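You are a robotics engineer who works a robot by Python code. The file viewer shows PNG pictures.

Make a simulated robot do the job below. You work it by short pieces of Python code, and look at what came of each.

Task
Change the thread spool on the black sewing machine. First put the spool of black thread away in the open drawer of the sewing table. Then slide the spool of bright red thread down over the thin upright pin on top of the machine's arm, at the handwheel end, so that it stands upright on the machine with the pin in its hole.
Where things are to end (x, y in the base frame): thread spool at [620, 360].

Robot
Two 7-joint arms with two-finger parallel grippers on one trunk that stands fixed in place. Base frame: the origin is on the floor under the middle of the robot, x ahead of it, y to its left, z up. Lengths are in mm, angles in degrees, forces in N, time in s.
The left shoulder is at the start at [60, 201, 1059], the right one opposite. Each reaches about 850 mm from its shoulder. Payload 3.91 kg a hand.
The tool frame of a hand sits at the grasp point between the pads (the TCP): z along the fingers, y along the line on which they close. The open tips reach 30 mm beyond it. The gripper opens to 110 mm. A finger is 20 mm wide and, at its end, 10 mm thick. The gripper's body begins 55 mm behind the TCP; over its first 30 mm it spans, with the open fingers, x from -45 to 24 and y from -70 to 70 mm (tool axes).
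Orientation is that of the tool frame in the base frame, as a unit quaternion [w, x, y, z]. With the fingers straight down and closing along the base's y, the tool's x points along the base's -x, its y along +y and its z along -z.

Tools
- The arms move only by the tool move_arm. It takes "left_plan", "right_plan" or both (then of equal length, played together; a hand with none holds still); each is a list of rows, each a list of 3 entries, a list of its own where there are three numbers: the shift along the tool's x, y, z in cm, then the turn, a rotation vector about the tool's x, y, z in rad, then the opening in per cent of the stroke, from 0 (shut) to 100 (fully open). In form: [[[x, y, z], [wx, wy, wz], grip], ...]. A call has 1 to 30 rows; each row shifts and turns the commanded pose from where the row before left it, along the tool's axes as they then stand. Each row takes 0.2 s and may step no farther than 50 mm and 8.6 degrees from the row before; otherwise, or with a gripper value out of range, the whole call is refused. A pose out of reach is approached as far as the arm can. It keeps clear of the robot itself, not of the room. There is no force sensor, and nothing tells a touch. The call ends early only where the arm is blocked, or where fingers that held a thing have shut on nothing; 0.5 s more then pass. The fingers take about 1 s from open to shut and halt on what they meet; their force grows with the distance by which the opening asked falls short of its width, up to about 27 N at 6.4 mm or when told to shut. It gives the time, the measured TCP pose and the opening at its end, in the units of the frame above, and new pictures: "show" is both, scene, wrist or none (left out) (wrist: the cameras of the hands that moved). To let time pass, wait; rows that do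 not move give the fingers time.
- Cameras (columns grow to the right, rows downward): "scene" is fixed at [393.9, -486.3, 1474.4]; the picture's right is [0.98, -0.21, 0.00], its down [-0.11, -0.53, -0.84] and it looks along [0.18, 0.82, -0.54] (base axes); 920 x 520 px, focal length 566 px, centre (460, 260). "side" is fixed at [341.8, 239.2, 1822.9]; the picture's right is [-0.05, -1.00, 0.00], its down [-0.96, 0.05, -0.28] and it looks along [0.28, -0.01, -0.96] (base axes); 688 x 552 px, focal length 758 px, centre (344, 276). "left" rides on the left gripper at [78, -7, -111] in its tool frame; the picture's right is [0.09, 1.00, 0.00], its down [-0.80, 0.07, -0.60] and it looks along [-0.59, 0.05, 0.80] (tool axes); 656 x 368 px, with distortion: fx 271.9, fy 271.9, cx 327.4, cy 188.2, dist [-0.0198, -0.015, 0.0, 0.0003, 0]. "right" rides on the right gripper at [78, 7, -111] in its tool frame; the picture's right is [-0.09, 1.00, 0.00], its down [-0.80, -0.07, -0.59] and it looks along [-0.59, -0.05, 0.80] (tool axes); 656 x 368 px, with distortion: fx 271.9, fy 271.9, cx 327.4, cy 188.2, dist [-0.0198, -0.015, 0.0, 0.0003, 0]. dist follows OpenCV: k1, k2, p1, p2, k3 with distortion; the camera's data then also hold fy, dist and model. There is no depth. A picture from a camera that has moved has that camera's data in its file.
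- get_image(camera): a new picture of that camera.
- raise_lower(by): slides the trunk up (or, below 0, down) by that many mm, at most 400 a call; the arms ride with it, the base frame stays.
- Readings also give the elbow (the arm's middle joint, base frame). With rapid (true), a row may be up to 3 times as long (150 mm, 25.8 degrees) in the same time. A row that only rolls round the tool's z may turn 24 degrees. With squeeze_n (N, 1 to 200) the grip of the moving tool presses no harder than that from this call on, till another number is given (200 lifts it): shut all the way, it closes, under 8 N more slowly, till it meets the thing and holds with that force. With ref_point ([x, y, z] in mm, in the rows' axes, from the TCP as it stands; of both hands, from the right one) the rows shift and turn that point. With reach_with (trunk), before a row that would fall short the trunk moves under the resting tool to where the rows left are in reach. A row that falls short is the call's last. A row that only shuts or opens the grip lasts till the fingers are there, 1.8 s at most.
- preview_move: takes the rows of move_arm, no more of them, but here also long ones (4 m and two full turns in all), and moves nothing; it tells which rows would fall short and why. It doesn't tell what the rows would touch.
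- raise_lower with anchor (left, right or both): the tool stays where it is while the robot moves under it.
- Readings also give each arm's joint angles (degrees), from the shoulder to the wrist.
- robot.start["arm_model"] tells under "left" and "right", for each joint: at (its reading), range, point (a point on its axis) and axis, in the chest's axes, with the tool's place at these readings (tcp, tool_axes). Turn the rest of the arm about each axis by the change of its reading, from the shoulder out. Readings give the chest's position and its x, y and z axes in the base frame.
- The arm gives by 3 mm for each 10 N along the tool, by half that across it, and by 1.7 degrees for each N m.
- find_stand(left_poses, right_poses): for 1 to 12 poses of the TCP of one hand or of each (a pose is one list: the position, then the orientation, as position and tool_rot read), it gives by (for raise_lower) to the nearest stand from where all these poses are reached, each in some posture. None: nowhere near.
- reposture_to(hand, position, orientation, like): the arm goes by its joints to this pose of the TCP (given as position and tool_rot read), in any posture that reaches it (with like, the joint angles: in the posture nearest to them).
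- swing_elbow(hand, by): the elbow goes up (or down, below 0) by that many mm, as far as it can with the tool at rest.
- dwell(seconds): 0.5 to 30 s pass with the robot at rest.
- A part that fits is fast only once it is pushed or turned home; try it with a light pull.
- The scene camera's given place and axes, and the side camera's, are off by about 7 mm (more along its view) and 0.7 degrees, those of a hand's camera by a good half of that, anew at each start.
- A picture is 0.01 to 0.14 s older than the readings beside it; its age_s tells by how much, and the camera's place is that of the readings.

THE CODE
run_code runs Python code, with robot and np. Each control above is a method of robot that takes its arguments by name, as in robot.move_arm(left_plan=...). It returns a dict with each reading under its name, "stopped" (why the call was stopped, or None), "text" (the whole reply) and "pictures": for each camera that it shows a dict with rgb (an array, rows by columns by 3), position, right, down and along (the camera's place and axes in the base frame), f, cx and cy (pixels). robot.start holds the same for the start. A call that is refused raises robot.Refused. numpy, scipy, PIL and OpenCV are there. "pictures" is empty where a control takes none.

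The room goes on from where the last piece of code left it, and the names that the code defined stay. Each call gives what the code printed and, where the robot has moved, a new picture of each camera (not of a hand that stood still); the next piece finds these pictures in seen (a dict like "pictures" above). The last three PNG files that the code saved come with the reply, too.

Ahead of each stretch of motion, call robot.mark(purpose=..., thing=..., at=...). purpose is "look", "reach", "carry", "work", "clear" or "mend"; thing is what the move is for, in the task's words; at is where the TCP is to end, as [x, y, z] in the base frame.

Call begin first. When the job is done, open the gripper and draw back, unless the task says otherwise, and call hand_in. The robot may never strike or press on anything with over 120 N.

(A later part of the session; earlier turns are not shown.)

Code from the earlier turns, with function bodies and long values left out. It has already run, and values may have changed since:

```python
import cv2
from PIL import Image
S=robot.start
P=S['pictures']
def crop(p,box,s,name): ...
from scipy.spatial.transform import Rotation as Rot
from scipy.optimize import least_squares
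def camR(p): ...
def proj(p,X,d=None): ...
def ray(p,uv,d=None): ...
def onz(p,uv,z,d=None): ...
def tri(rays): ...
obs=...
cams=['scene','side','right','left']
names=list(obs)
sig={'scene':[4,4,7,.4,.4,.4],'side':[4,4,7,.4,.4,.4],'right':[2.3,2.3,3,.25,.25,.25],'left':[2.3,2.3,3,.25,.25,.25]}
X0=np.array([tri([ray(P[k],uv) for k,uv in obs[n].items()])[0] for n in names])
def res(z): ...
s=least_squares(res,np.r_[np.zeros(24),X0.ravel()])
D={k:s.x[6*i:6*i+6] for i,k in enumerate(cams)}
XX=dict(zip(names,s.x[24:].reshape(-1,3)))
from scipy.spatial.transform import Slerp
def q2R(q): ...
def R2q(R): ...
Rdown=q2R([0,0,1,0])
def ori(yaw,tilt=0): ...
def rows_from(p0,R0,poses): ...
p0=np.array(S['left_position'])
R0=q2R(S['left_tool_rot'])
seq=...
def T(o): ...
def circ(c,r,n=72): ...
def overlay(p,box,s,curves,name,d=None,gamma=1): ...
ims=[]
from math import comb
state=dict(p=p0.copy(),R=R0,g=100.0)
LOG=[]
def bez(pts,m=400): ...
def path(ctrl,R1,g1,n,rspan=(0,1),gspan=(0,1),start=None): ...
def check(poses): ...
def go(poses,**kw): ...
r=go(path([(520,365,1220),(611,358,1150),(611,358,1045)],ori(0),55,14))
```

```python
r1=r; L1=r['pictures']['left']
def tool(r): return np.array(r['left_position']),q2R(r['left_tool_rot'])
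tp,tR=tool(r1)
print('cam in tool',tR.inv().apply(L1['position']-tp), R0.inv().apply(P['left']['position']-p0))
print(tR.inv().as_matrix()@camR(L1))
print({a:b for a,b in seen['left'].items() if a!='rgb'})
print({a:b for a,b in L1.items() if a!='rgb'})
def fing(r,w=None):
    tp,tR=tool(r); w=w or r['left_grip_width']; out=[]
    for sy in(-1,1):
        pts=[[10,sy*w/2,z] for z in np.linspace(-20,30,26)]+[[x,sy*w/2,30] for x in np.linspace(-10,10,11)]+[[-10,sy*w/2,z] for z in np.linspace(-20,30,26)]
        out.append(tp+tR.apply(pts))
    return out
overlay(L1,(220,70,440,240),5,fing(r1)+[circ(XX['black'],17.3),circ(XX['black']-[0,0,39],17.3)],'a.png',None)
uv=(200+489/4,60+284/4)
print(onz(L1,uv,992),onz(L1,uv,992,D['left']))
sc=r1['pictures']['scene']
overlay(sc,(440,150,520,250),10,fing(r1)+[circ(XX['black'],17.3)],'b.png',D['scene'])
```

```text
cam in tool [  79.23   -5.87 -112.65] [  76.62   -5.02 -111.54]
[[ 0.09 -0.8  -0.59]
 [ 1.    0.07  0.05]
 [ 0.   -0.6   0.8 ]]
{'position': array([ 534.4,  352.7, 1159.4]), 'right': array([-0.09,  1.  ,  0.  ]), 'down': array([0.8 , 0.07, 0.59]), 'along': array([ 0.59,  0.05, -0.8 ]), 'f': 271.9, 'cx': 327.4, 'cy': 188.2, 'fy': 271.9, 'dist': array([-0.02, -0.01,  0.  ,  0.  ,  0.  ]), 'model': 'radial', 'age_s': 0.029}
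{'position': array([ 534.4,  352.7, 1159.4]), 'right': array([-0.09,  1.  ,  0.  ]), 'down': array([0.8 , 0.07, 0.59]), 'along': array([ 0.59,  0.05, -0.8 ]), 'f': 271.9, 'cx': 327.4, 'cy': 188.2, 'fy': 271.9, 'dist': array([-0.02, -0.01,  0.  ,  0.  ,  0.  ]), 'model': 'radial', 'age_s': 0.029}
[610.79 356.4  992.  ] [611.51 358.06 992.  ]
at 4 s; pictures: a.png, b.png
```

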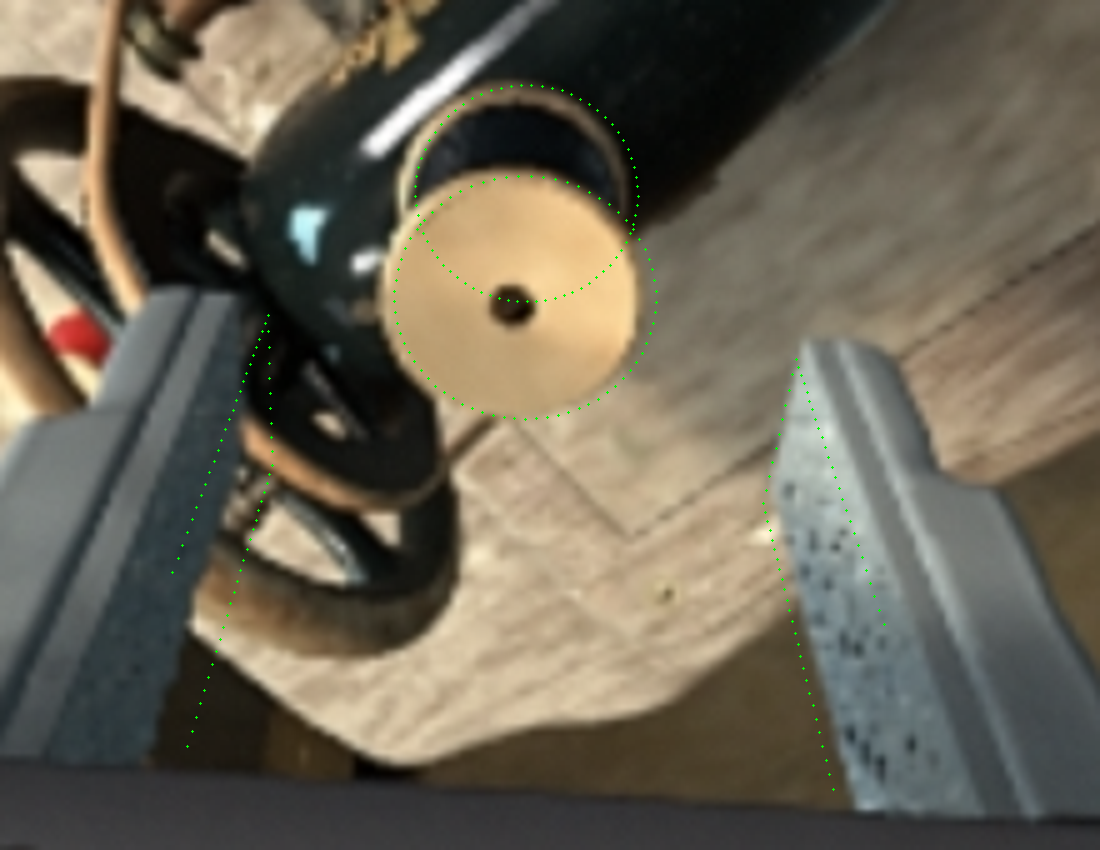

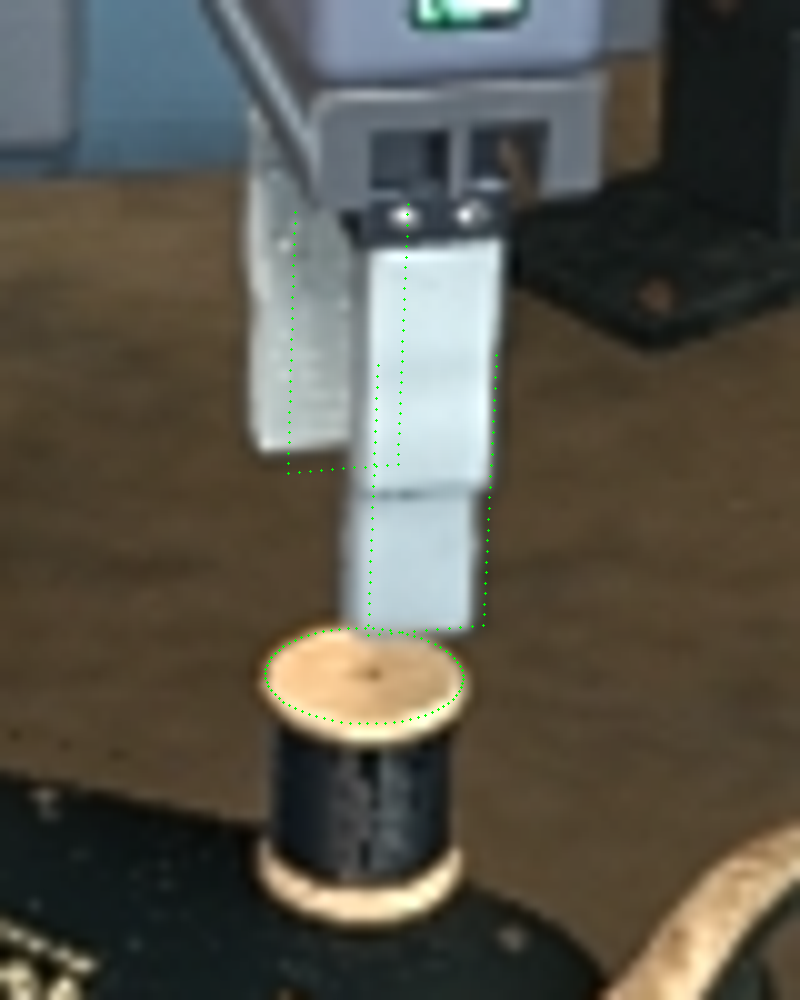

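```python
def tiles(items,name,h=12,s=20,cols=4,gamma=1):
    ims=[]
    for p,(u,v) in items:
        u=int(u);v=int(v)
        im=np.array(Image.fromarray(p['rgb']).crop((u-h,v-h,u+h,v+h)).resize((2*h*s,2*h*s),Image.BICUBIC))
        im=(255*(im/255.)**gamma).astype(np.uint8)
        cv2.drawMarker(im,(h*s,h*s),(255,0,0),cv2.MARKER_CROSS,10,1)
        cv2.putText(im,f'{u},{v}',(3,15),0,0.5,(0,255,0),1)
        ims.append(im)
    while len(ims)%cols: ims.append(0*ims[0])
    Image.fromarray(np.vstack([np.hstack(ims[i:i+cols]) for i in range(0,len(ims),cols)])).save(name)
L0=P['left']
tiles([(L1,(130,241)),(L1,(220,246)),(L1,(431,258)),(L1,(512,262)),(L1,(268,130)),(L1,(381,139)),(L1,(268,155)),(L1,(375,165)),(L0,(222,127)),(L0,(424,143)),(L0,(226,155)),(L0,(416,168))],'a.png',h=10,s=15,gamma=0.7)
crop(L1,(140,0,440,200),4,'b.png')
crop(r1['pictures']['right'],(440,20,656,240),5,'c.png') if 'right' in r1['pictures'] else print('no right')
```

```text
no right
at 4 s; pictures: a.png, b.png
```

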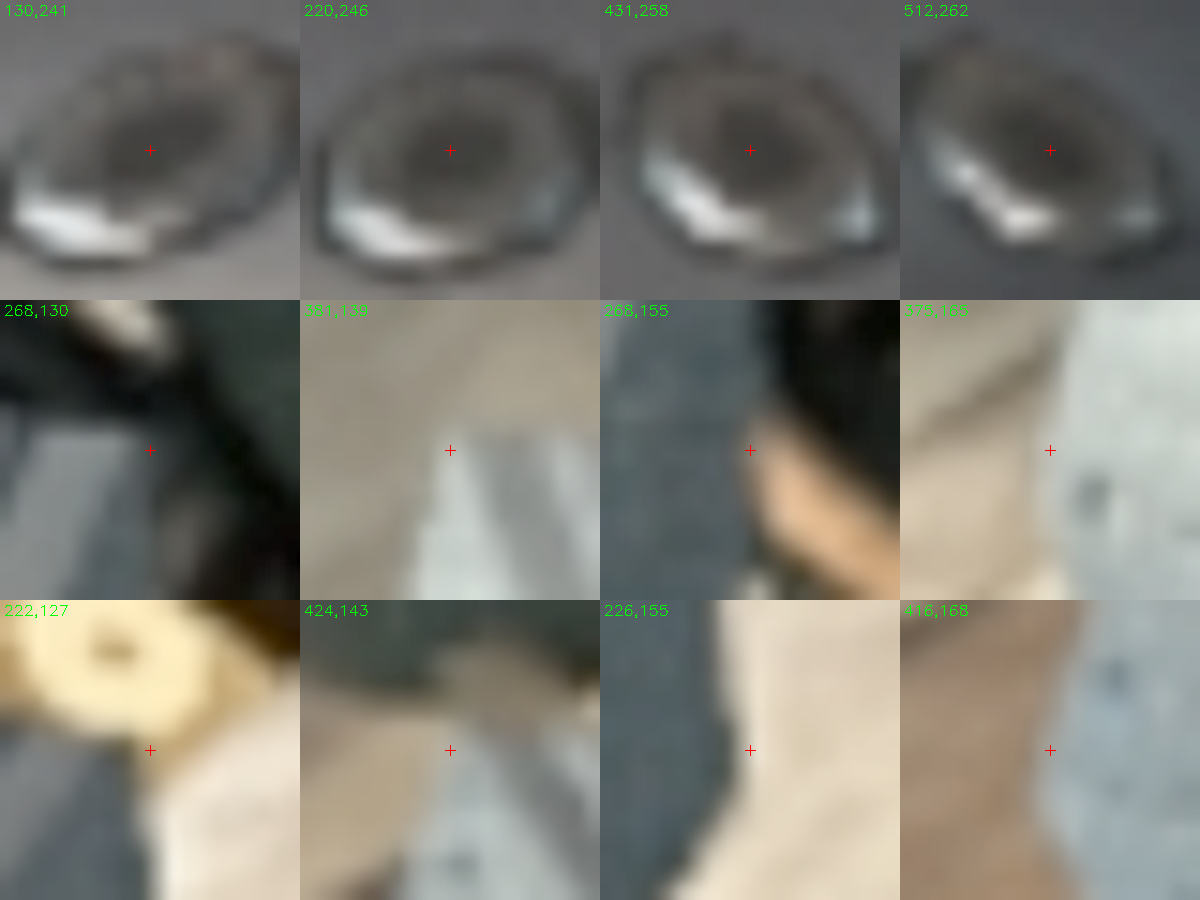

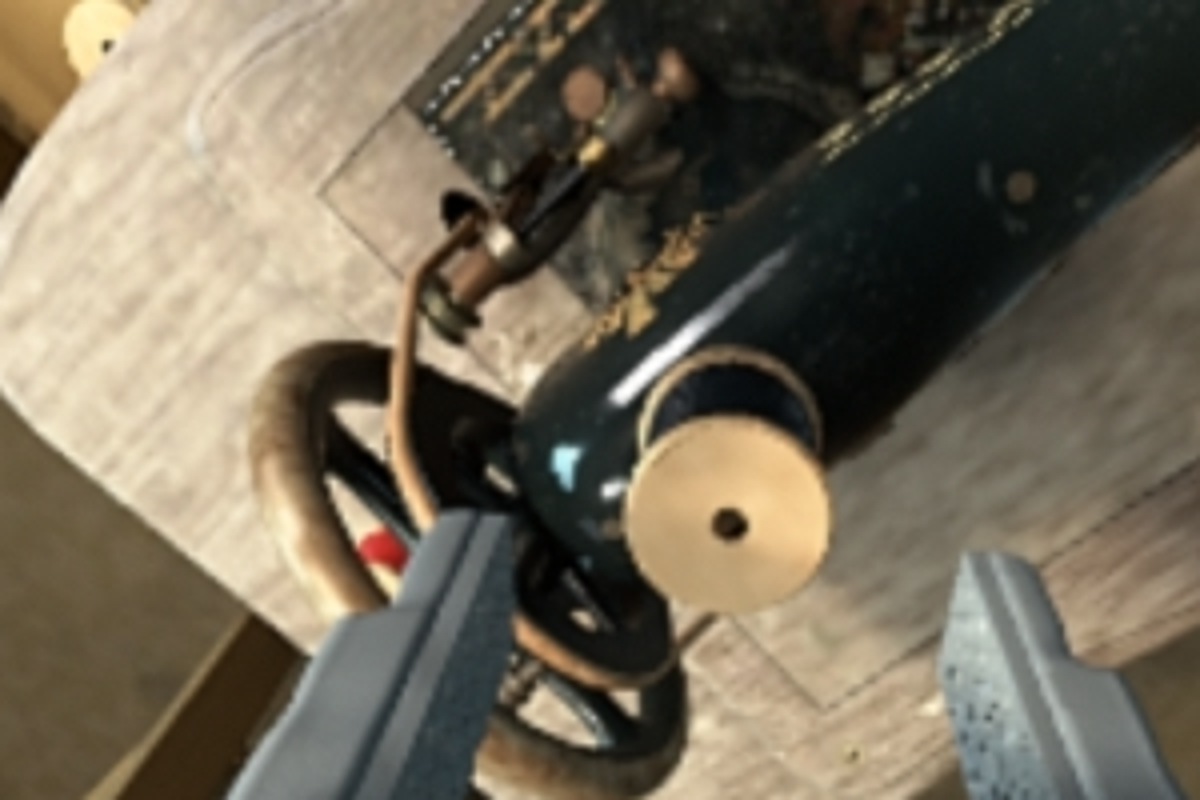

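```python
# nominal mount
Rm=Rot.concatenate([R0.inv()*Rot.from_matrix(camR(L0)),tR.inv()*Rot.from_matrix(camR(L1))]).mean()
pm=np.array([78,-7,-111.])
def handcam(p,R,src=L1):
    M=(R*Rm).as_matrix()
    return dict(src,position=p+R.apply(pm),right=M[:,0],down=M[:,1],along=M[:,2])
def meanpose(r,L=None):
    L=L or r['pictures']['left']; p,R=tool(r)
    R2=Rot.from_matrix(camR(L))*Rm.inv(); R=Rot.concatenate([R,R2]).mean()
    return (p+L['position']-R.apply(pm))/2,R
HP={'left':meanpose(S),'L1':meanpose(r1)}
TC=handcam(np.zeros(3),Rot.identity())
obs['black']['L1']=(140+729/4,524/4)
obs['white']['L1']=(140+106/4,46/4)
obs['disc']['L1']=(140+584/4,93/4)
obs['ball']['L1']=(140+677/4,72/4)
obs['bedc']['L1']=(140+398/4,100/4)
obs['plc']=dict(L1=(140+321/4,194/4),side=(190+788/5,160+692/5),scene=(420+348/5,190+886/5),left=(230+175/7,100+333/7))
obs['plf']=dict(L1=(140+822/4,710/4),side=(190+120/5,160+102/5),scene=(420+677/5,190+508/5))
obs['brass']=dict(L1=(140+851/4,753/4),side=(190+67/5,160+39/5),scene=(420+708/5,190+479/5))
obs['oil1']=dict(L1=(140+1020/4,187/4),side=(190+22/5,160+725/5),right=(440+812/5,40+450/5))
obs['oil2']=dict(side=(190+312/5,160+426/5),right=(440+512/5,40+668/5),scene=(420+356/5,190+270/5),L1=(140+614/4,527/4))
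fobs=[(60.7,1,-1,(268.3,128.6)),(60.7,1,1,(380.5,137.8)),(60.7,-1,-1,(268.2,157)),(60.7,-1,1,(374.2,165.5)),(110,1,-1,(221,125)),(110,1,1,(424,141)),(110,-1,-1,(225.6,156)),(110,-1,1,(415,170.5))]
sym=[((130.8,240.6),(511.6,261.5)),((220.3,246.0),(431.4,257.9))]
def bundle(tight=('black','red','white'),verbose=True):
    names=list(obs); hs=list(HP)
    def getcam(k,H):
        if k in HP:
            p,R=HP[k]; h=H[hs.index(k)]
            return handcam(p+h[:3],Rot.from_rotvec(np.radians(h[3:]))*R),'left'
        return P[k],k
    H0=np.zeros((len(hs),6))
    X0=np.array([tri([ray(getcam(k,H0)[0],uv) for k,uv in obs[n].items()])[0] for n in names])
    nh=6*len(hs)
    def un(z): return {k:z[6*i:6*i+6] for i,k in enumerate(cams)},z[24:24+nh].reshape(-1,6),z[24+nh:27+nh],z[27+nh:33+nh].reshape(2,3),z[33+nh:].reshape(-1,3)
    def res(z,rep=False):
        D,H,F,Sy,X=un(z); r=[]
        for k in cams: r+=list(D[k]/sig[k])
        r+=list((H/[.7,.7,.7,.1,.1,.1]).ravel())
        r+=list((F-[10,29,0])/[1,1.5,.7])
        for w,sx,sy,uv in fobs: r+=list((proj(TC,np.array([sx*F[0],sy*(w/2+F[2]),F[1]]),D['left'])-uv)/[.5,1.2])
        for x,(a,b) in zip(Sy,sym):
            r+=list((proj(TC,x*[1,-1,1],D['left'])-a)/.4)+list((proj(TC,x,D['left'])-b)/.4)+[(x[0]-24)/2]
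        C={k:getcam(k,H) for k in ['scene','side','right']+hs}
        for n,x in zip(names,X):
            for k,uv in obs[n].items():
                e=proj(C[k][0],x,D[C[k][1]])-uv
                if rep and np.linalg.norm(e)>0.9: print('  res',n,k,e)
                r+=list(e/(0.3 if n in tight else 0.6))
        return np.array(r)
    z0=np.r_[np.zeros(24+nh),10,29,0,24,45,-62,24,25,-62,X0.ravel()]
    s=least_squares(res,z0,loss='soft_l1',f_scale=2)
    D,H,F,Sy,X=un(s.x); res(s.x,verbose)
    sd=np.sqrt(np.diag(np.linalg.inv(s.jac.T@s.jac)))
    XX=dict(zip(names,X)); SD=dict(zip(names,un(sd)[4]))
    HH={k:(HP[k][0]+h[:3],Rot.from_rotvec(np.radians(h[3:]))*HP[k][1]) for k,h in zip(hs,H)}
    if verbose:
        print('cost',s.cost,'F',F,'Sy',Sy.ravel())
        for k in D: print(k,D[k])
        for n in tight: print(n,XX[n],SD[n])
        for k,h in zip(hs,H): print(k,HH[k][0],h)
    return D,XX,HH
D,XX,HH=bundle()
p,R=HH['L1']; print('black in tool',R.inv().apply(XX['black']-p), 'base delta',XX['black']-p)
```

```text
res bedc left [-1.11  0.22]
  res dB side [-0.88 -0.47]
  res dB right [-0.67 -0.64]
  res plc left [-1.66  1.73]
cost 35.36032301197804 F [ 9.31 28.28  0.66] Sy [ 24.32  45.15 -66.6   23.02  25.43 -65.48]
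scene [ 3.74  2.08  6.1  -0.69  0.3  -0.9 ]
side [-1.78  0.41  6.94 -0.12  0.05 -0.18]
right [-1.09  2.24  1.03  0.04 -0.18  0.24]
left [ 1.63  1.69  4.69 -0.31  0.17  0.15]
black [615.55 358.5  989.69] [1.17 0.67 2.14]
red [755.15 229.39 785.74] [1.86 1.16 3.02]
white [586.31 114.13 666.18] [1.55 1.42 3.32]
left [ 347.46  378.96 1250.51] [-0.03  0.32  0.24 -0.03 -0.01  0.02]
L1 [ 612.52  359.07 1047.26] [-0.26 -0.24 -0.15  0.09 -0.02 -0.02]
black in tool [-3.14 -0.72 57.56] base delta [  3.03  -0.57 -57.57]
at 4 s; pictures: none, as the robot has not moved
```

```python
tgt=state['p']+[3.0,-0.6,-61]
robot.mark(purpose='reach',thing='spool of black thread',at=[float(a) for a in tgt])
r2=go(path([tgt+[0,0,30],tgt],ori(0),55,5))
L2=r2['pictures']['left']
crop(L2,(190,30,460,250),4,'a.png')
crop(r2['pictures']['scene'],(440,170,520,260),10,'b.png')
g=robot.get_image(camera='right'); R2=g['pictures']['right']
crop(R2,(520,110,656,240),7,'c.png')
```

```text
rows 5 max step 18.880618254948136 max turn 1.0859010644025567e-17
t: 5.4
left_position: [614.5, 357.6, 985.5]
left_tool_rot: [-0.001, 0.0, 1.0, 0.0]
left_grip_width: 60.9
left_joint angles: [9.8, 48.4, -1.3, 50.1, -19.3, 78.4, -7.1]
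left_elbow: [313.1, 321.6, 1256.0]
right_position: [446.3, 6.1, 1198.3]
right_tool_rot: [-0.001, 0.0, 1.0, 0.0]
right_grip_width: 110.0
right_joint angles: [-39.8, 32.9, -1.0, 62.8, -15.1, 97.0, 38.7]
right_elbow: [200.6, -188.4, 1364.7]
left joints allow a turn about the tool's z of: [170.0, -200.0]
trunk travel left (down, up): [-503.0, 87.0]
chest position: [2.8, 1.8, 1059.3]
chest axes: [[1.0, 0.0, -0.0024], [0.0, 1.0, -0.0009], [0.0024, 0.0009, 1.0]]
err pos [0.5 0.2 1.5] rot [0.   0.11 0.  ]
at 5 s; pictures: scene, left, side, a.png, b.png, c.png
```

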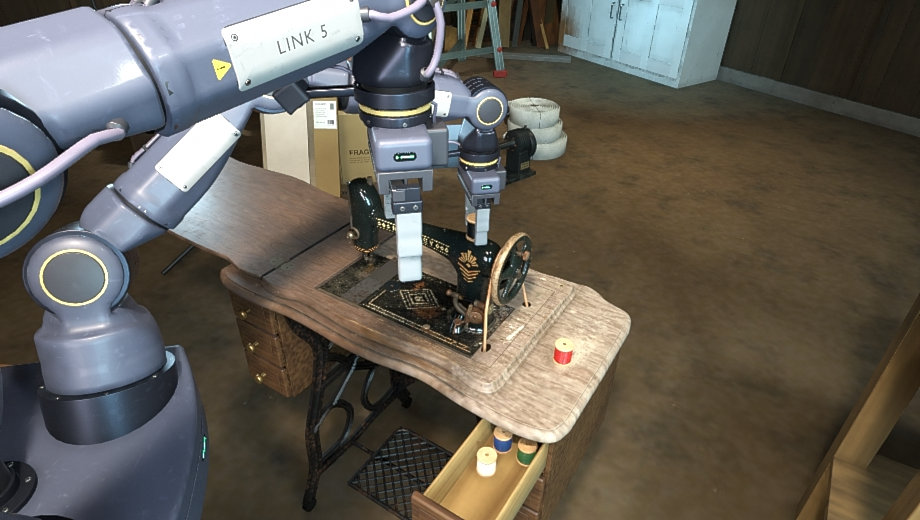

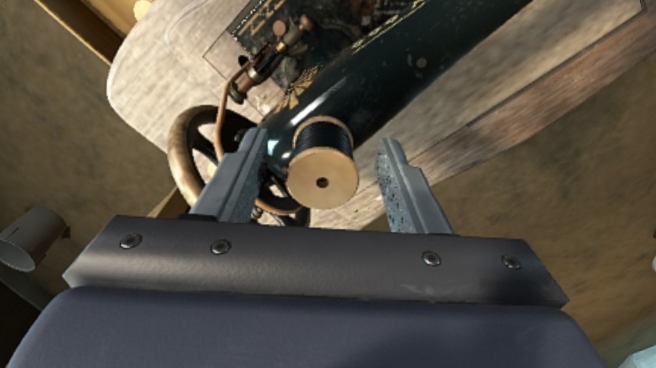

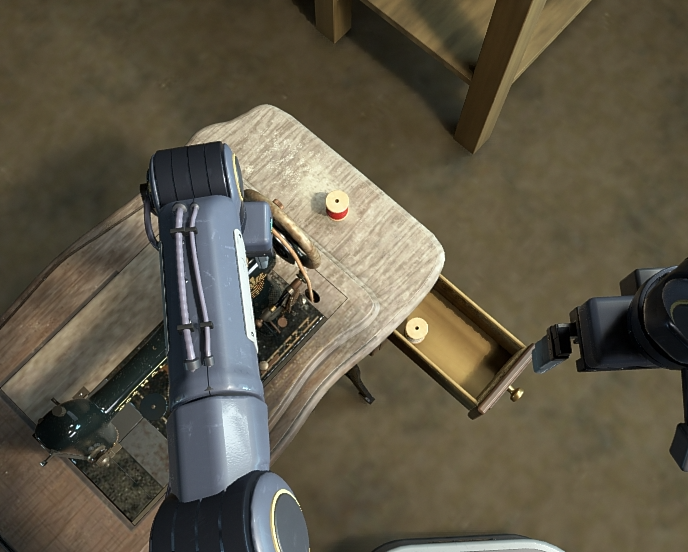

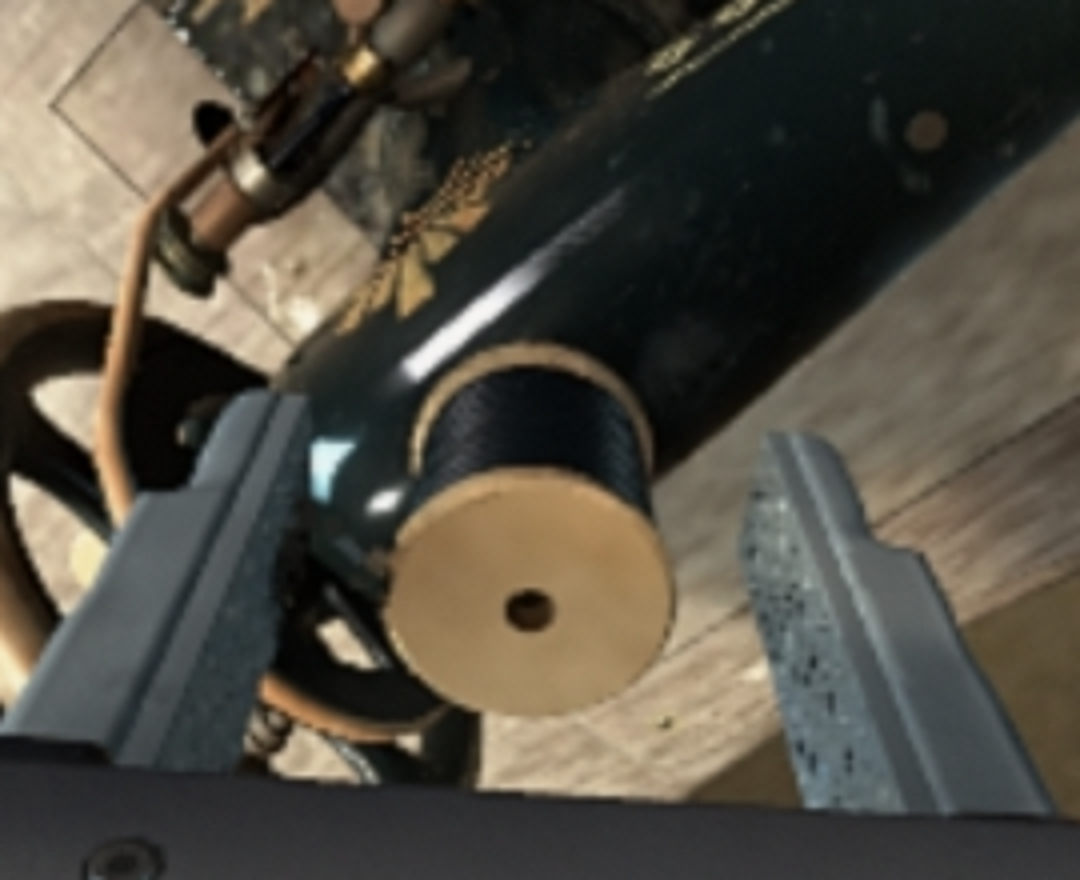

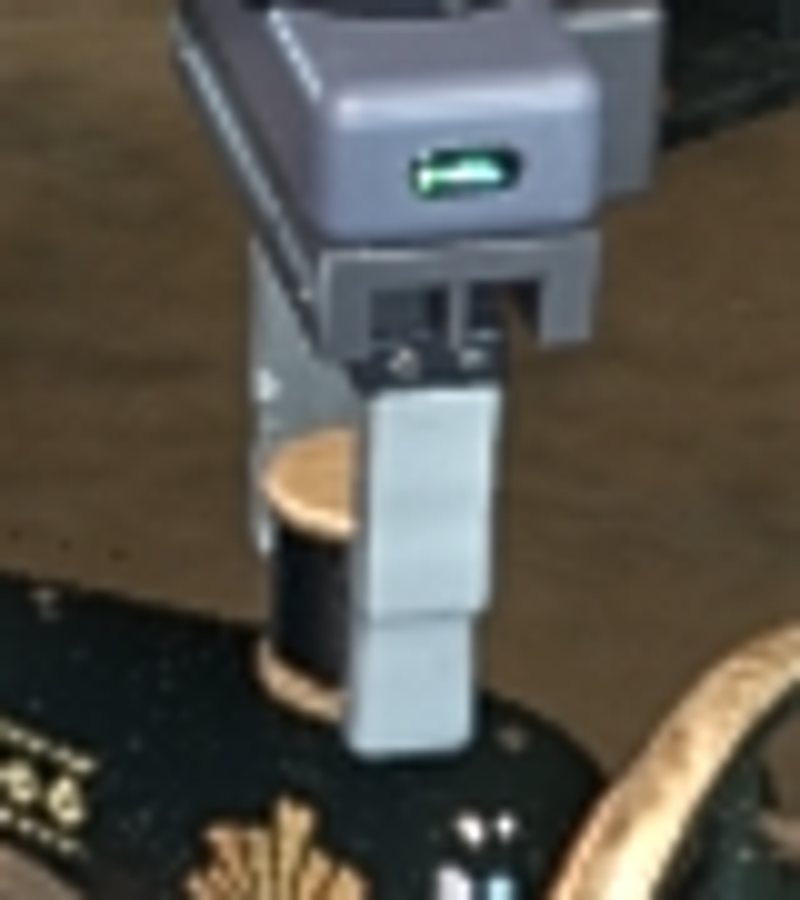

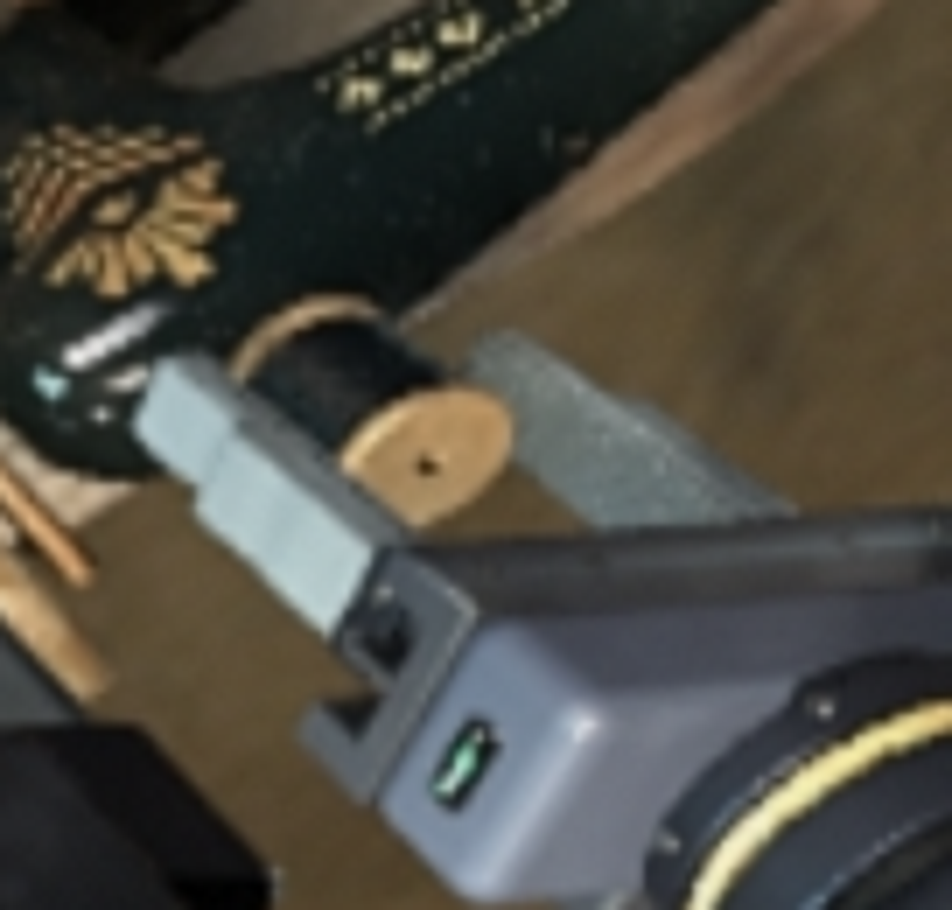

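```python
r3=go([(state['p'],state['R'],0)],squeeze_n=15)
L3=r3['pictures']['left']
crop(L3,(190,30,460,250),4,'a.png')
if 28<r3['left_grip_width']<38:
    tgt=state['p']+[0,0,55]
    robot.mark(purpose='carry',thing='spool of black thread',at=[float(a) for a in tgt])
    r4=go(path([tgt],ori(0),0,6))
    L4=r4['pictures']['left']
    crop(L4,(220,30,430,230),5,'b.png')
    R4=robot.get_image(camera='right')['pictures']['right']
    a=overlay(r4['pictures']['scene'],(440,170,520,260),8,[],None); b=overlay(R4,(530,130,620,220),8,[],None)
    Image.fromarray(np.hstack([a,b])).save('c.png')
```

```text
rows 1 max step 0.0 max turn 0.0
t: 7.1
left_position: [614.7, 357.6, 985.4]
left_tool_rot: [-0.001, -0.001, 1.0, 0.001]
left_grip_width: 33.2
left_joint angles: [9.7, 48.3, -1.3, 50.3, -19.3, 78.2, -7.1]
left_elbow: [310.2, 316.2, 1260.3]
right_position: [446.3, 6.1, 1198.3]
right_tool_rot: [-0.001, 0.0, 1.0, 0.0]
right_grip_width: 110.0
right_joint angles: [-39.8, 32.9, -1.0, 62.8, -15.1, 97.0, 38.7]
right_elbow: [200.6, -188.4, 1364.7]
left joints allow a turn about the tool's z of: [170.0, -200.0]
trunk travel left (down, up): [-503.0, 87.0]
chest position: [2.8, 1.8, 1059.2]
chest axes: [[1.0, 0.0, -0.0024], [0.0, 1.0, -0.0009], [0.0024, 0.0009, 1.0]]
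err pos [0.7 0.2 1.4] rot [0.11 0.11 0.11]
rows 6 max step 13.75 max turn 0.0
t: 8.7
left_position: [615.2, 358.7, 1040.7]
left_tool_rot: [0.0, -0.001, 1.0, 0.001]
left_grip_width: 33.2
left_joint angles: [7.8, 46.7, -1.3, 43.5, -19.0, 86.7, -8.0]
left_elbow: [305.6, 313.7, 1265.4]
right_position: [446.3, 6.1, 1198.3]
right_tool_rot: [-0.001, 0.0, 1.0, 0.0]
right_grip_width: 110.0
right_joint angles: [-39.8, 32.9, -1.0, 62.8, -15.1, 97.0, 38.7]
right_elbow: [200.6, -188.4, 1364.7]
left joints allow a turn about the tool's z of: [170.0, -190.0]
trunk travel left (down, up): [-503.0, 87.0]
chest position: [2.8, 1.8, 1059.3]
chest axes: [[1.0, 0.0, -0.0023], [0.0, 1.0, -0.0008], [0.0023, 0.0008, 1.0]]
err pos [1.2 1.3 1.7] rot [0.11 0.   0.11]
at 9 s; pictures: scene, left, side, a.png, b.png, c.png
```

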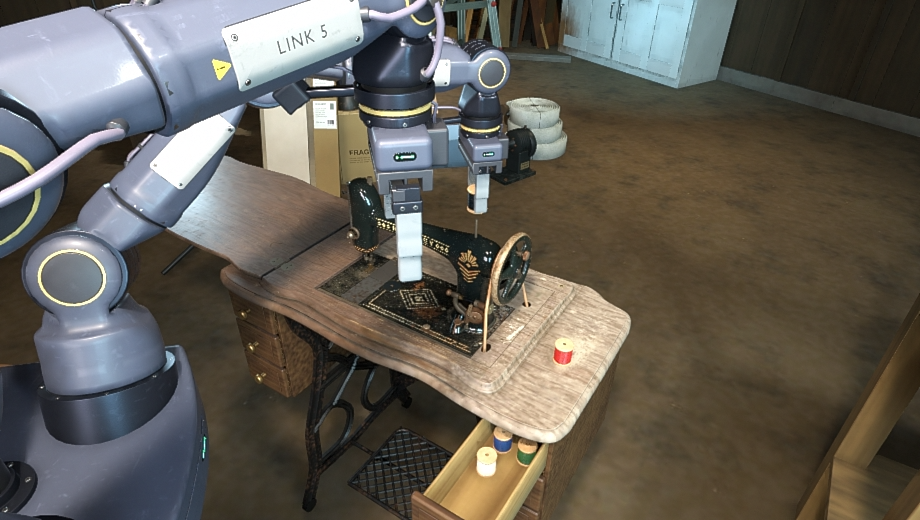

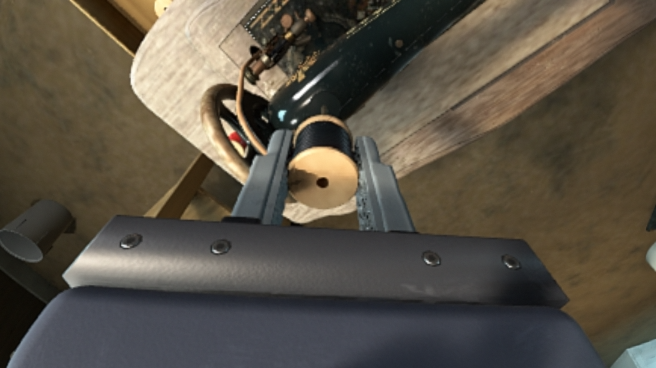

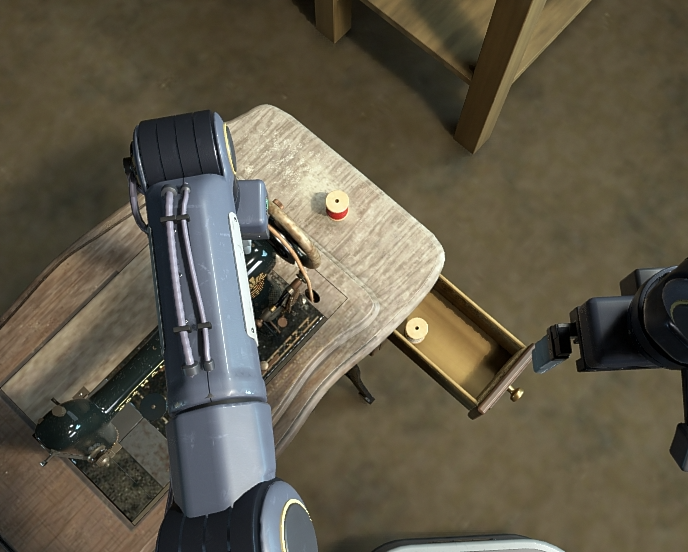

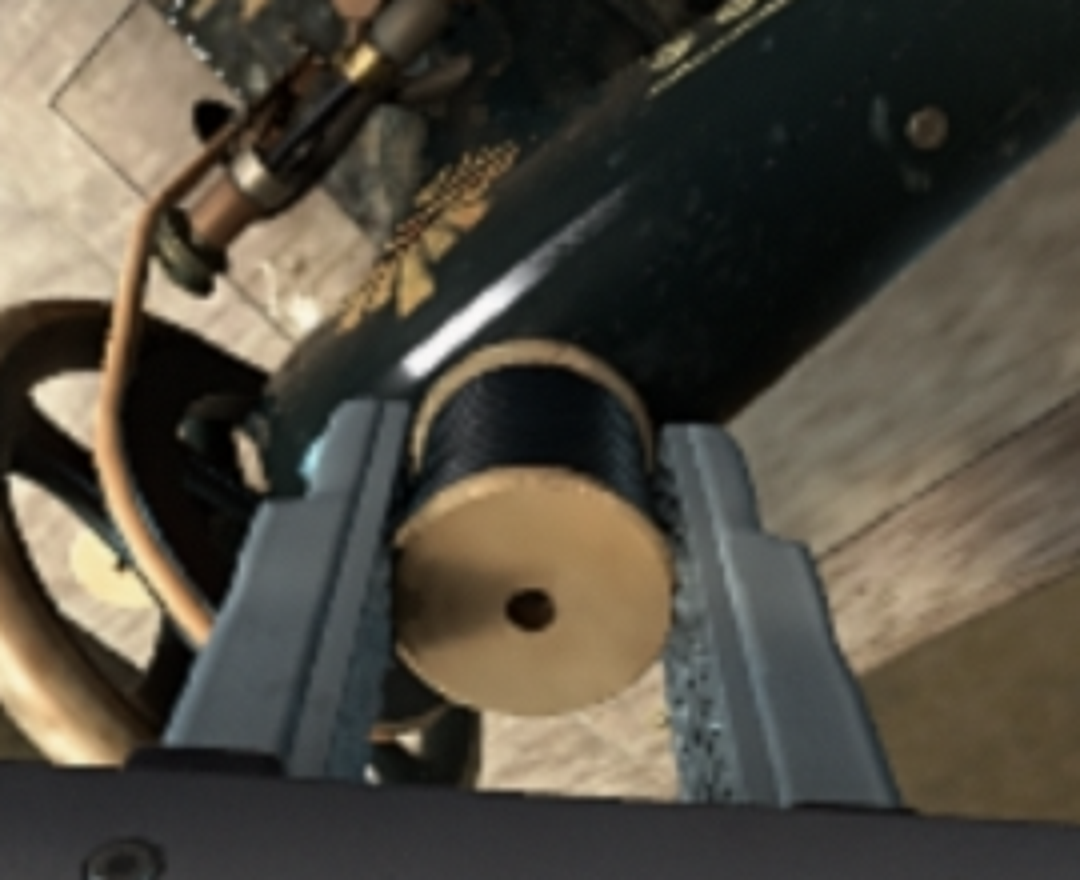

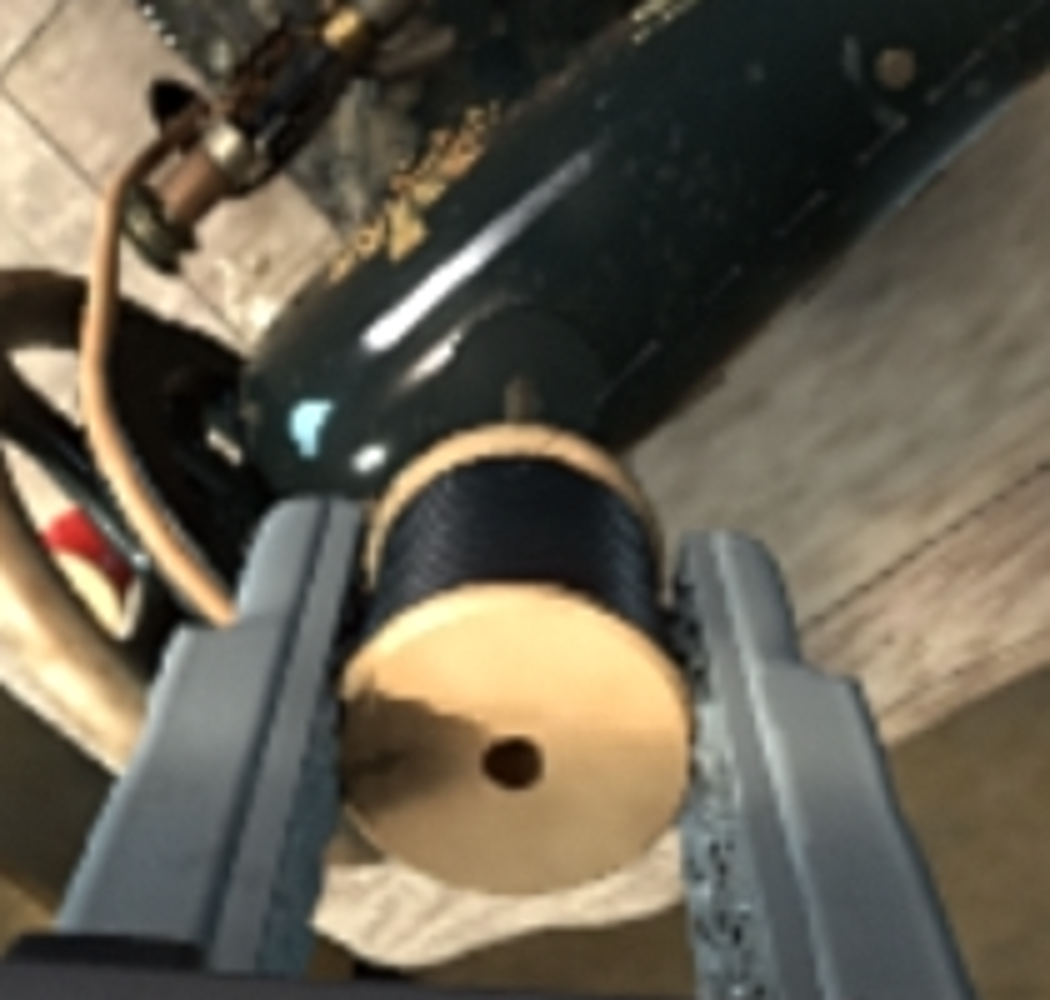

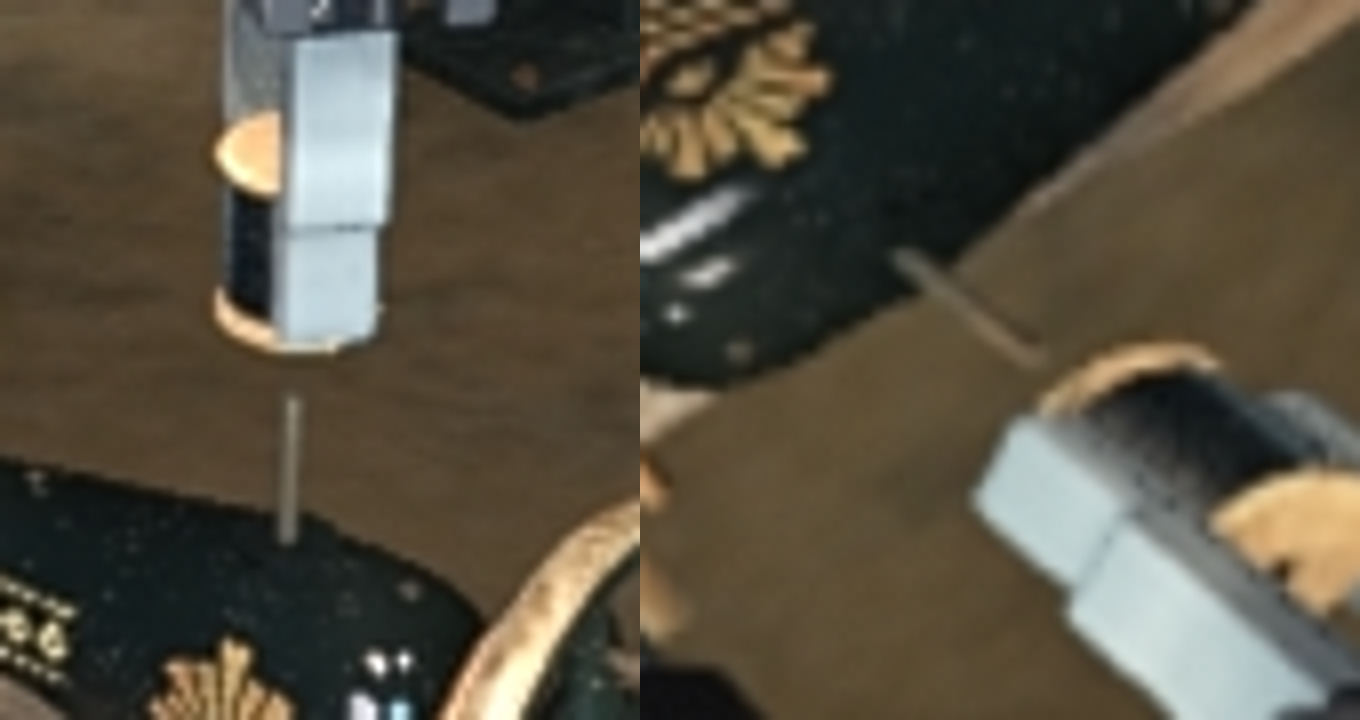

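```python
from scipy.ndimage import map_coordinates, gaussian_filter
HP['L2']=meanpose(r2); HP['L4']=meanpose(r4)
obs['black']['L2']=(190+530/4,30+610/4)
obs['oil1']['L2']=(190+927/4,30+131/4); obs['oil1']['L4']=(220+895/5,30+67/5)
obs['plc']['L2']=(190+52/4,30+106/4)
obs['brass']['L2']=(190+665/4,30+722/4)
obs['pinbase']=dict(scene=(440+288/8,170+541/8),right=(530+(900-640)/8,130+259/8),L4=(220+519/5,30+390/5))
obs['pintop']=dict(scene=(440+293/8,170+399/8),right=(530+(1040-640)/8,130+355/8))
D,XX,HH=bundle()
print(XX['pinbase'],XX['pintop'],XX['dA'],XX['dB'],XX['oil1'],XX['oil2'])
p,R=HH['L2']; bt=R.inv().apply(XX['black']-p); print('black top in tool',bt)
overlay(L4,(270,100,380,220),9,[circ(bt,17.3),circ(bt+[0,0,39],17.3),circ(bt,3,16)],'a.png',None) if False else None
overlay(dict(TC,rgb=L4['rgb']),(270,100,380,220),9,[circ(bt,17.3),circ(bt+[0,0,39],17.3),circ(bt,3,16)],'a.png',D['left'])
AM=S['arm_model']
def fk(q,side='left',chest=np.array([2.5,1,1059.])):
    m=AM[side]; pts=[np.array(a,float) for a in m['point']]+[np.array(m['tcp'],float)]
    ax=[np.array(a,float) for a in m['axis']]; Rt=Rot.from_matrix(np.array(m['tool_axes']).T)
    for i in range(7):
        Ri=Rot.from_rotvec(ax[i]/np.linalg.norm(ax[i])*np.radians(q[i]-m['at'][i]))
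        for j in range(i+1,8): pts[j]=pts[i]+Ri.apply(pts[j]-pts[i])
        for j in range(i+1,7): ax[j]=Ri.apply(ax[j])
        Rt=Ri*Rt
    return np.array(pts)+chest,Rt
def ik(p,R,q0,j3=None):
    def f(q):
        pts,Rt=fk(q); return np.r_[pts[-1]-p,200*(Rt*R.inv()).as_rotvec(),(0.01*(q-q0) if j3 is None else [0.1*(q[2]-j3)])]
    return least_squares(f,q0).x
print(fk(r4['left_joint angles'])[0][[3,7]])
def segd(a,b,c,d):
    t=np.linspace(0,1,30)[:,None]; A=a+(b-a)*t;B=c+(d-c)*t
    return np.linalg.norm(A[:,None]-B[None],axis=2).min()
mid=(XX['dA']+XX['dB'])/2
wa=onz(P['side'],(370+150/6,250+485/6),mid[2],D['side']);wb=onz(P['side'],(370+420/6,250+152/6),mid[2],D['side'])
dirn=(wa+wb)/2-mid; print('mid',mid,'len',np.linalg.norm(dirn),'ang',np.degrees(np.arctan2(dirn[1],dirn[0]))); dirn/=np.linalg.norm(dirn)
print('white along',(XX['white']-mid)@dirn,'table edge along',(onz(P['side'],(370+420/6,250+145/6),738,D['side'])-mid)@dirn)
drop=mid+dirn*58; print(drop)
pl=path([(590,320,1050),(520,170,960),(drop[0],drop[1],880),(drop[0],drop[1],740)],ori(45),0,18)
check(pl)
for j3 in(None,-1):
  q=np.array(r4['left_joint angles'])
  for p_,R_,g_ in pl[1::2]+[(np.r_[drop[:2],662],ori(45),0)]:
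    q=ik(p_,R_,q,j3);pts,_=fk(q)
    print(p_,'elbow',pts[3],'d fore',round(segd(pts[3],pts[5],np.array([446,76,1168.]),np.array([446,76,1290.]))),'upper',round(segd(pts[1],pts[3],np.array([446,76,1168.]),np.array([446,76,1290.]))))
```

```text
res bedc left [-1.14  0.24]
  res dB side [-0.91 -0.47]
  res dB right [-0.7  -0.65]
  res plc left [-1.88  1.88]
cost 38.57335843390115 F [ 9.31 28.26  0.66] Sy [ 24.28  45.11 -66.69  23.    25.4  -65.58]
scene [ 3.84  1.91  6.28 -0.69  0.28 -0.86]
side [-2.38  0.33  7.25 -0.15  0.09 -0.18]
right [-1.03  1.89  0.96  0.04 -0.19  0.22]
left [ 1.63  1.84  4.68 -0.25  0.17  0.16]
black [615.17 358.37 989.72] [0.97 0.45 1.9 ]
red [754.44 229.14 786.1 ] [1.6  0.95 2.71]
white [585.65 113.93 666.85] [1.31 1.22 3.02]
left [ 347.48  378.9  1250.53] [-0.02  0.26  0.26 -0.06 -0.02  0.02]
L1 [ 612.19  358.96 1047.26] [-0.58 -0.35 -0.16  0.05 -0.02 -0.02]
L2 [614.37 358.47 985.84] [ 0.58  0.07 -0.1   0.07  0.01 -0.01]
L4 [ 615.42  358.52 1040.77] [-0.25  0.06  0.09  0.    0.01  0.01]
[615.57 358.55 949.43] [617.07 363.07 982.96] [464.19  37.44 695.37] [542.53 -39.92 699.07] [567.65 405.88 943.74] [637.74 335.96 946.88]
black top in tool [-0.79 -0.1  -3.89]
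[[ 304.42  312.13 1266.31]
 [ 613.67  356.68 1044.57]]
mid [503.36  -1.24 697.22] len 162.4343087642287 ang 44.93350496198909
white along 139.59889023029157 table edge along 162.82262252207002
[544.42  39.72 697.22]
rows 18 max step 41.429180920129625 max turn 3.9070839975059353
[ 606.78  345.04 1039.43] elbow [ 298.16  310.09 1274.5 ] d fore 249 upper 277
[ 589.66  309.01 1028.63] elbow [ 283.57  300.76 1293.75] d fore 229 upper 277
[ 569.88  254.83 1002.23] elbow [ 275.72  283.67 1307.3 ] d fore 190 upper 269
[553.28 190.28 962.07] elbow [ 283.01  256.04 1308.5 ] d fore 136 upper 244
[543.77 126.06 910.72] elbow [ 304.14  216.66 1293.85] d fore 81 upper 200
[541.73  75.2  852.02] elbow [ 329.47  174.36 1263.1 ] d fore 47 upper 152
[543.33  47.79 795.03] elbow [ 350.01  144.18 1225.19] d fore 48 upper 118
[544.33  40.25 754.38] elbow [ 362.05  130.65 1195.93] d fore 58 upper 100
[544.42  39.72 740.  ] elbow [ 365.85  127.4  1185.37] d fore 63 upper 95
[544.42  39.72 662.  ] elbow [ 382.7   118.57 1121.92] d fore 89 upper 89
[ 606.78  345.04 1039.43] elbow [ 298.04  310.88 1274.23] d fore 250 upper 278
[ 589.66  309.01 1028.63] elbow [ 283.37  302.96 1293.  ] d fore 230 upper 279
[ 569.88  254.83 1002.23] elbow [ 275.68  288.58 1305.65] d fore 192 upper 273
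[553.28 190.28 962.07] elbow [ 283.9   265.55 1305.42] d fore 139 upper 250
[543.77 126.06 910.72] elbow [ 307.27  233.   1288.9 ] d fore 86 upper 210
[541.73  75.2  852.02] elbow [ 335.67  198.07 1256.51] d fore 58 upper 165
[543.33  47.79 795.03] elbow [ 358.53  173.83 1217.55] d fore 62 upper 131
[544.33  40.25 754.38] elbow [ 371.53  164.16 1187.72] d fore 74 upper 115
[544.42  39.72 740.  ] elbow [ 375.53  162.27 1176.97] d fore 79 upper 111
[544.42  39.72 662.  ] elbow [ 391.4   154.65 1113.42] d fore 109 upper 110
at 9 s; pictures: a.png
```

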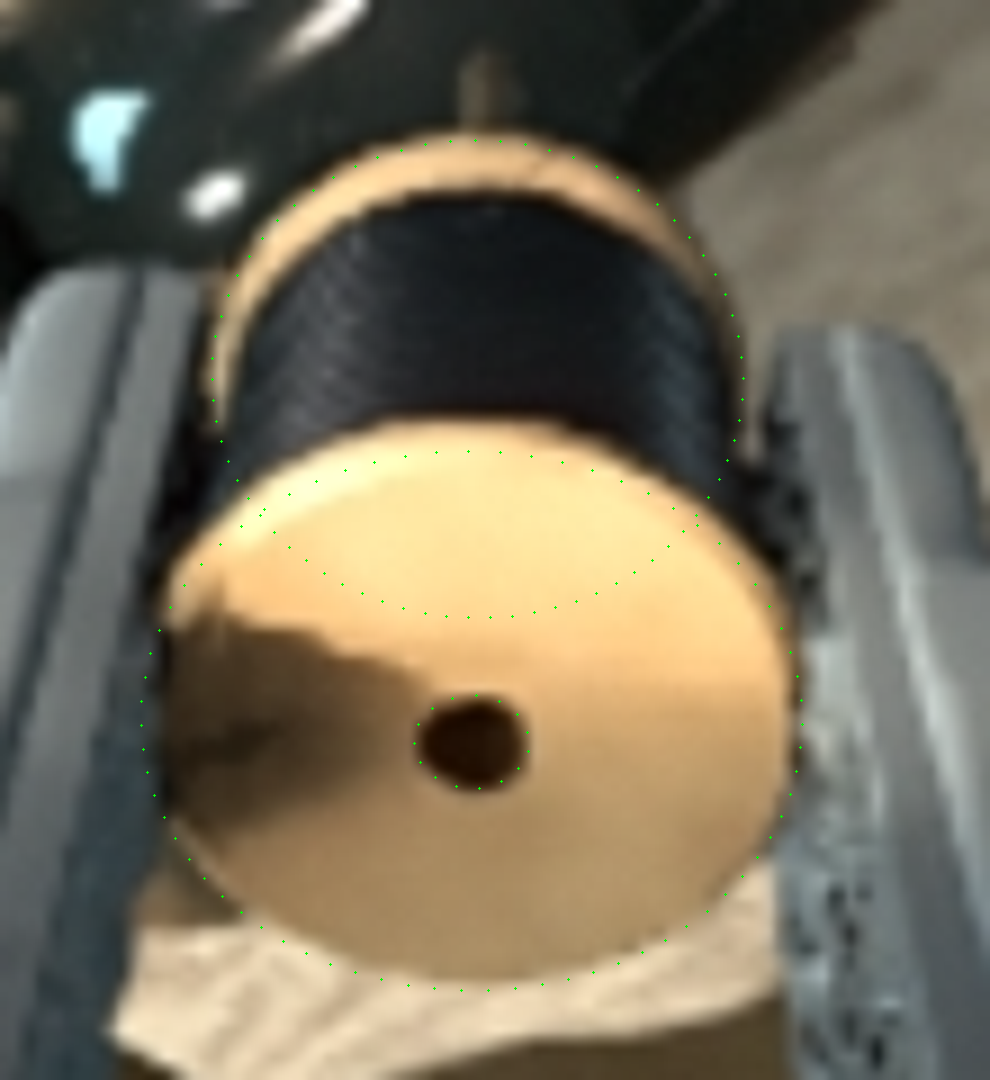

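```python
rs=dict(p=np.array(r4['right_position']),R=q2R(r4['right_tool_rot']),g=100.)
pr=path([(385,-110,1198)],rs['R'],100,9,start=rs)
rrows=rows_from(rs['p'],rs['R'],pr)+[[[0,0,0],[0,0,0],100]]*9
pl=path([(590,320,1050),(520,170,960),(543.5,39,880),(543.5,39,715)],ori(45),0,18,rspan=(0,.85))
robot.mark(purpose='carry',thing='spool of black thread',at=[543.5,39,715])
r5=go(pl,right_plan=rrows)
L5=r5['pictures']['left']
crop(L5,(170,10,490,250),4,'a.png')
crop(r5['pictures']['scene'],(380,340,580,520),5,'b.png')
crop(r5['pictures']['side'],(190,160,390,340),5,'c.png')
```

```text
rows 18 max step 43.34722668376156 max turn 4.6096900649050765
t: 13.4
left_position: [545.6, 41.1, 717.0]
left_tool_rot: [0.002, -0.381, 0.925, 0.001]
left_grip_width: 33.2
left_joint angles: [-18.8, 76.8, -10.9, 71.6, -14.4, 38.2, 72.4]
left_elbow: [372.2, 129.9, 1169.9]
right_position: [382.9, -111.7, 1197.9]
right_tool_rot: [-0.001, 0.0, 1.0, 0.001]
right_grip_width: 110.0
right_joint angles: [-34.8, 12.1, -2.8, 85.1, -16.4, 93.6, 32.4]
right_elbow: [118.6, -277.5, 1383.5]
left joints allow a turn about the tool's z of: [270.0, -140.0]
right joints allow a turn about the tool's z of: [140.0, -210.0]
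trunk travel left (down, up): [-503.0, 87.0]
chest position: [3.0, -0.2, 1058.5]
chest axes: [[1.0, 0.0, -0.0021], [0.0, 1.0, 0.0004], [0.0021, -0.0004, 1.0]]
err pos [2.1 2.1 2. ] rot [ 0.19 -0.17 -0.23]
Traceback (most recent call last):
  File "code13", line 11, in <module>
    crop(r5['pictures']['side'],(190,160,390,340),5,'c.png')
         ~~~~~~~~~~~~~~^^^^^^^^
KeyError: 'side'
at 13 s; pictures: scene, right, left, side, a.png, b.png
```

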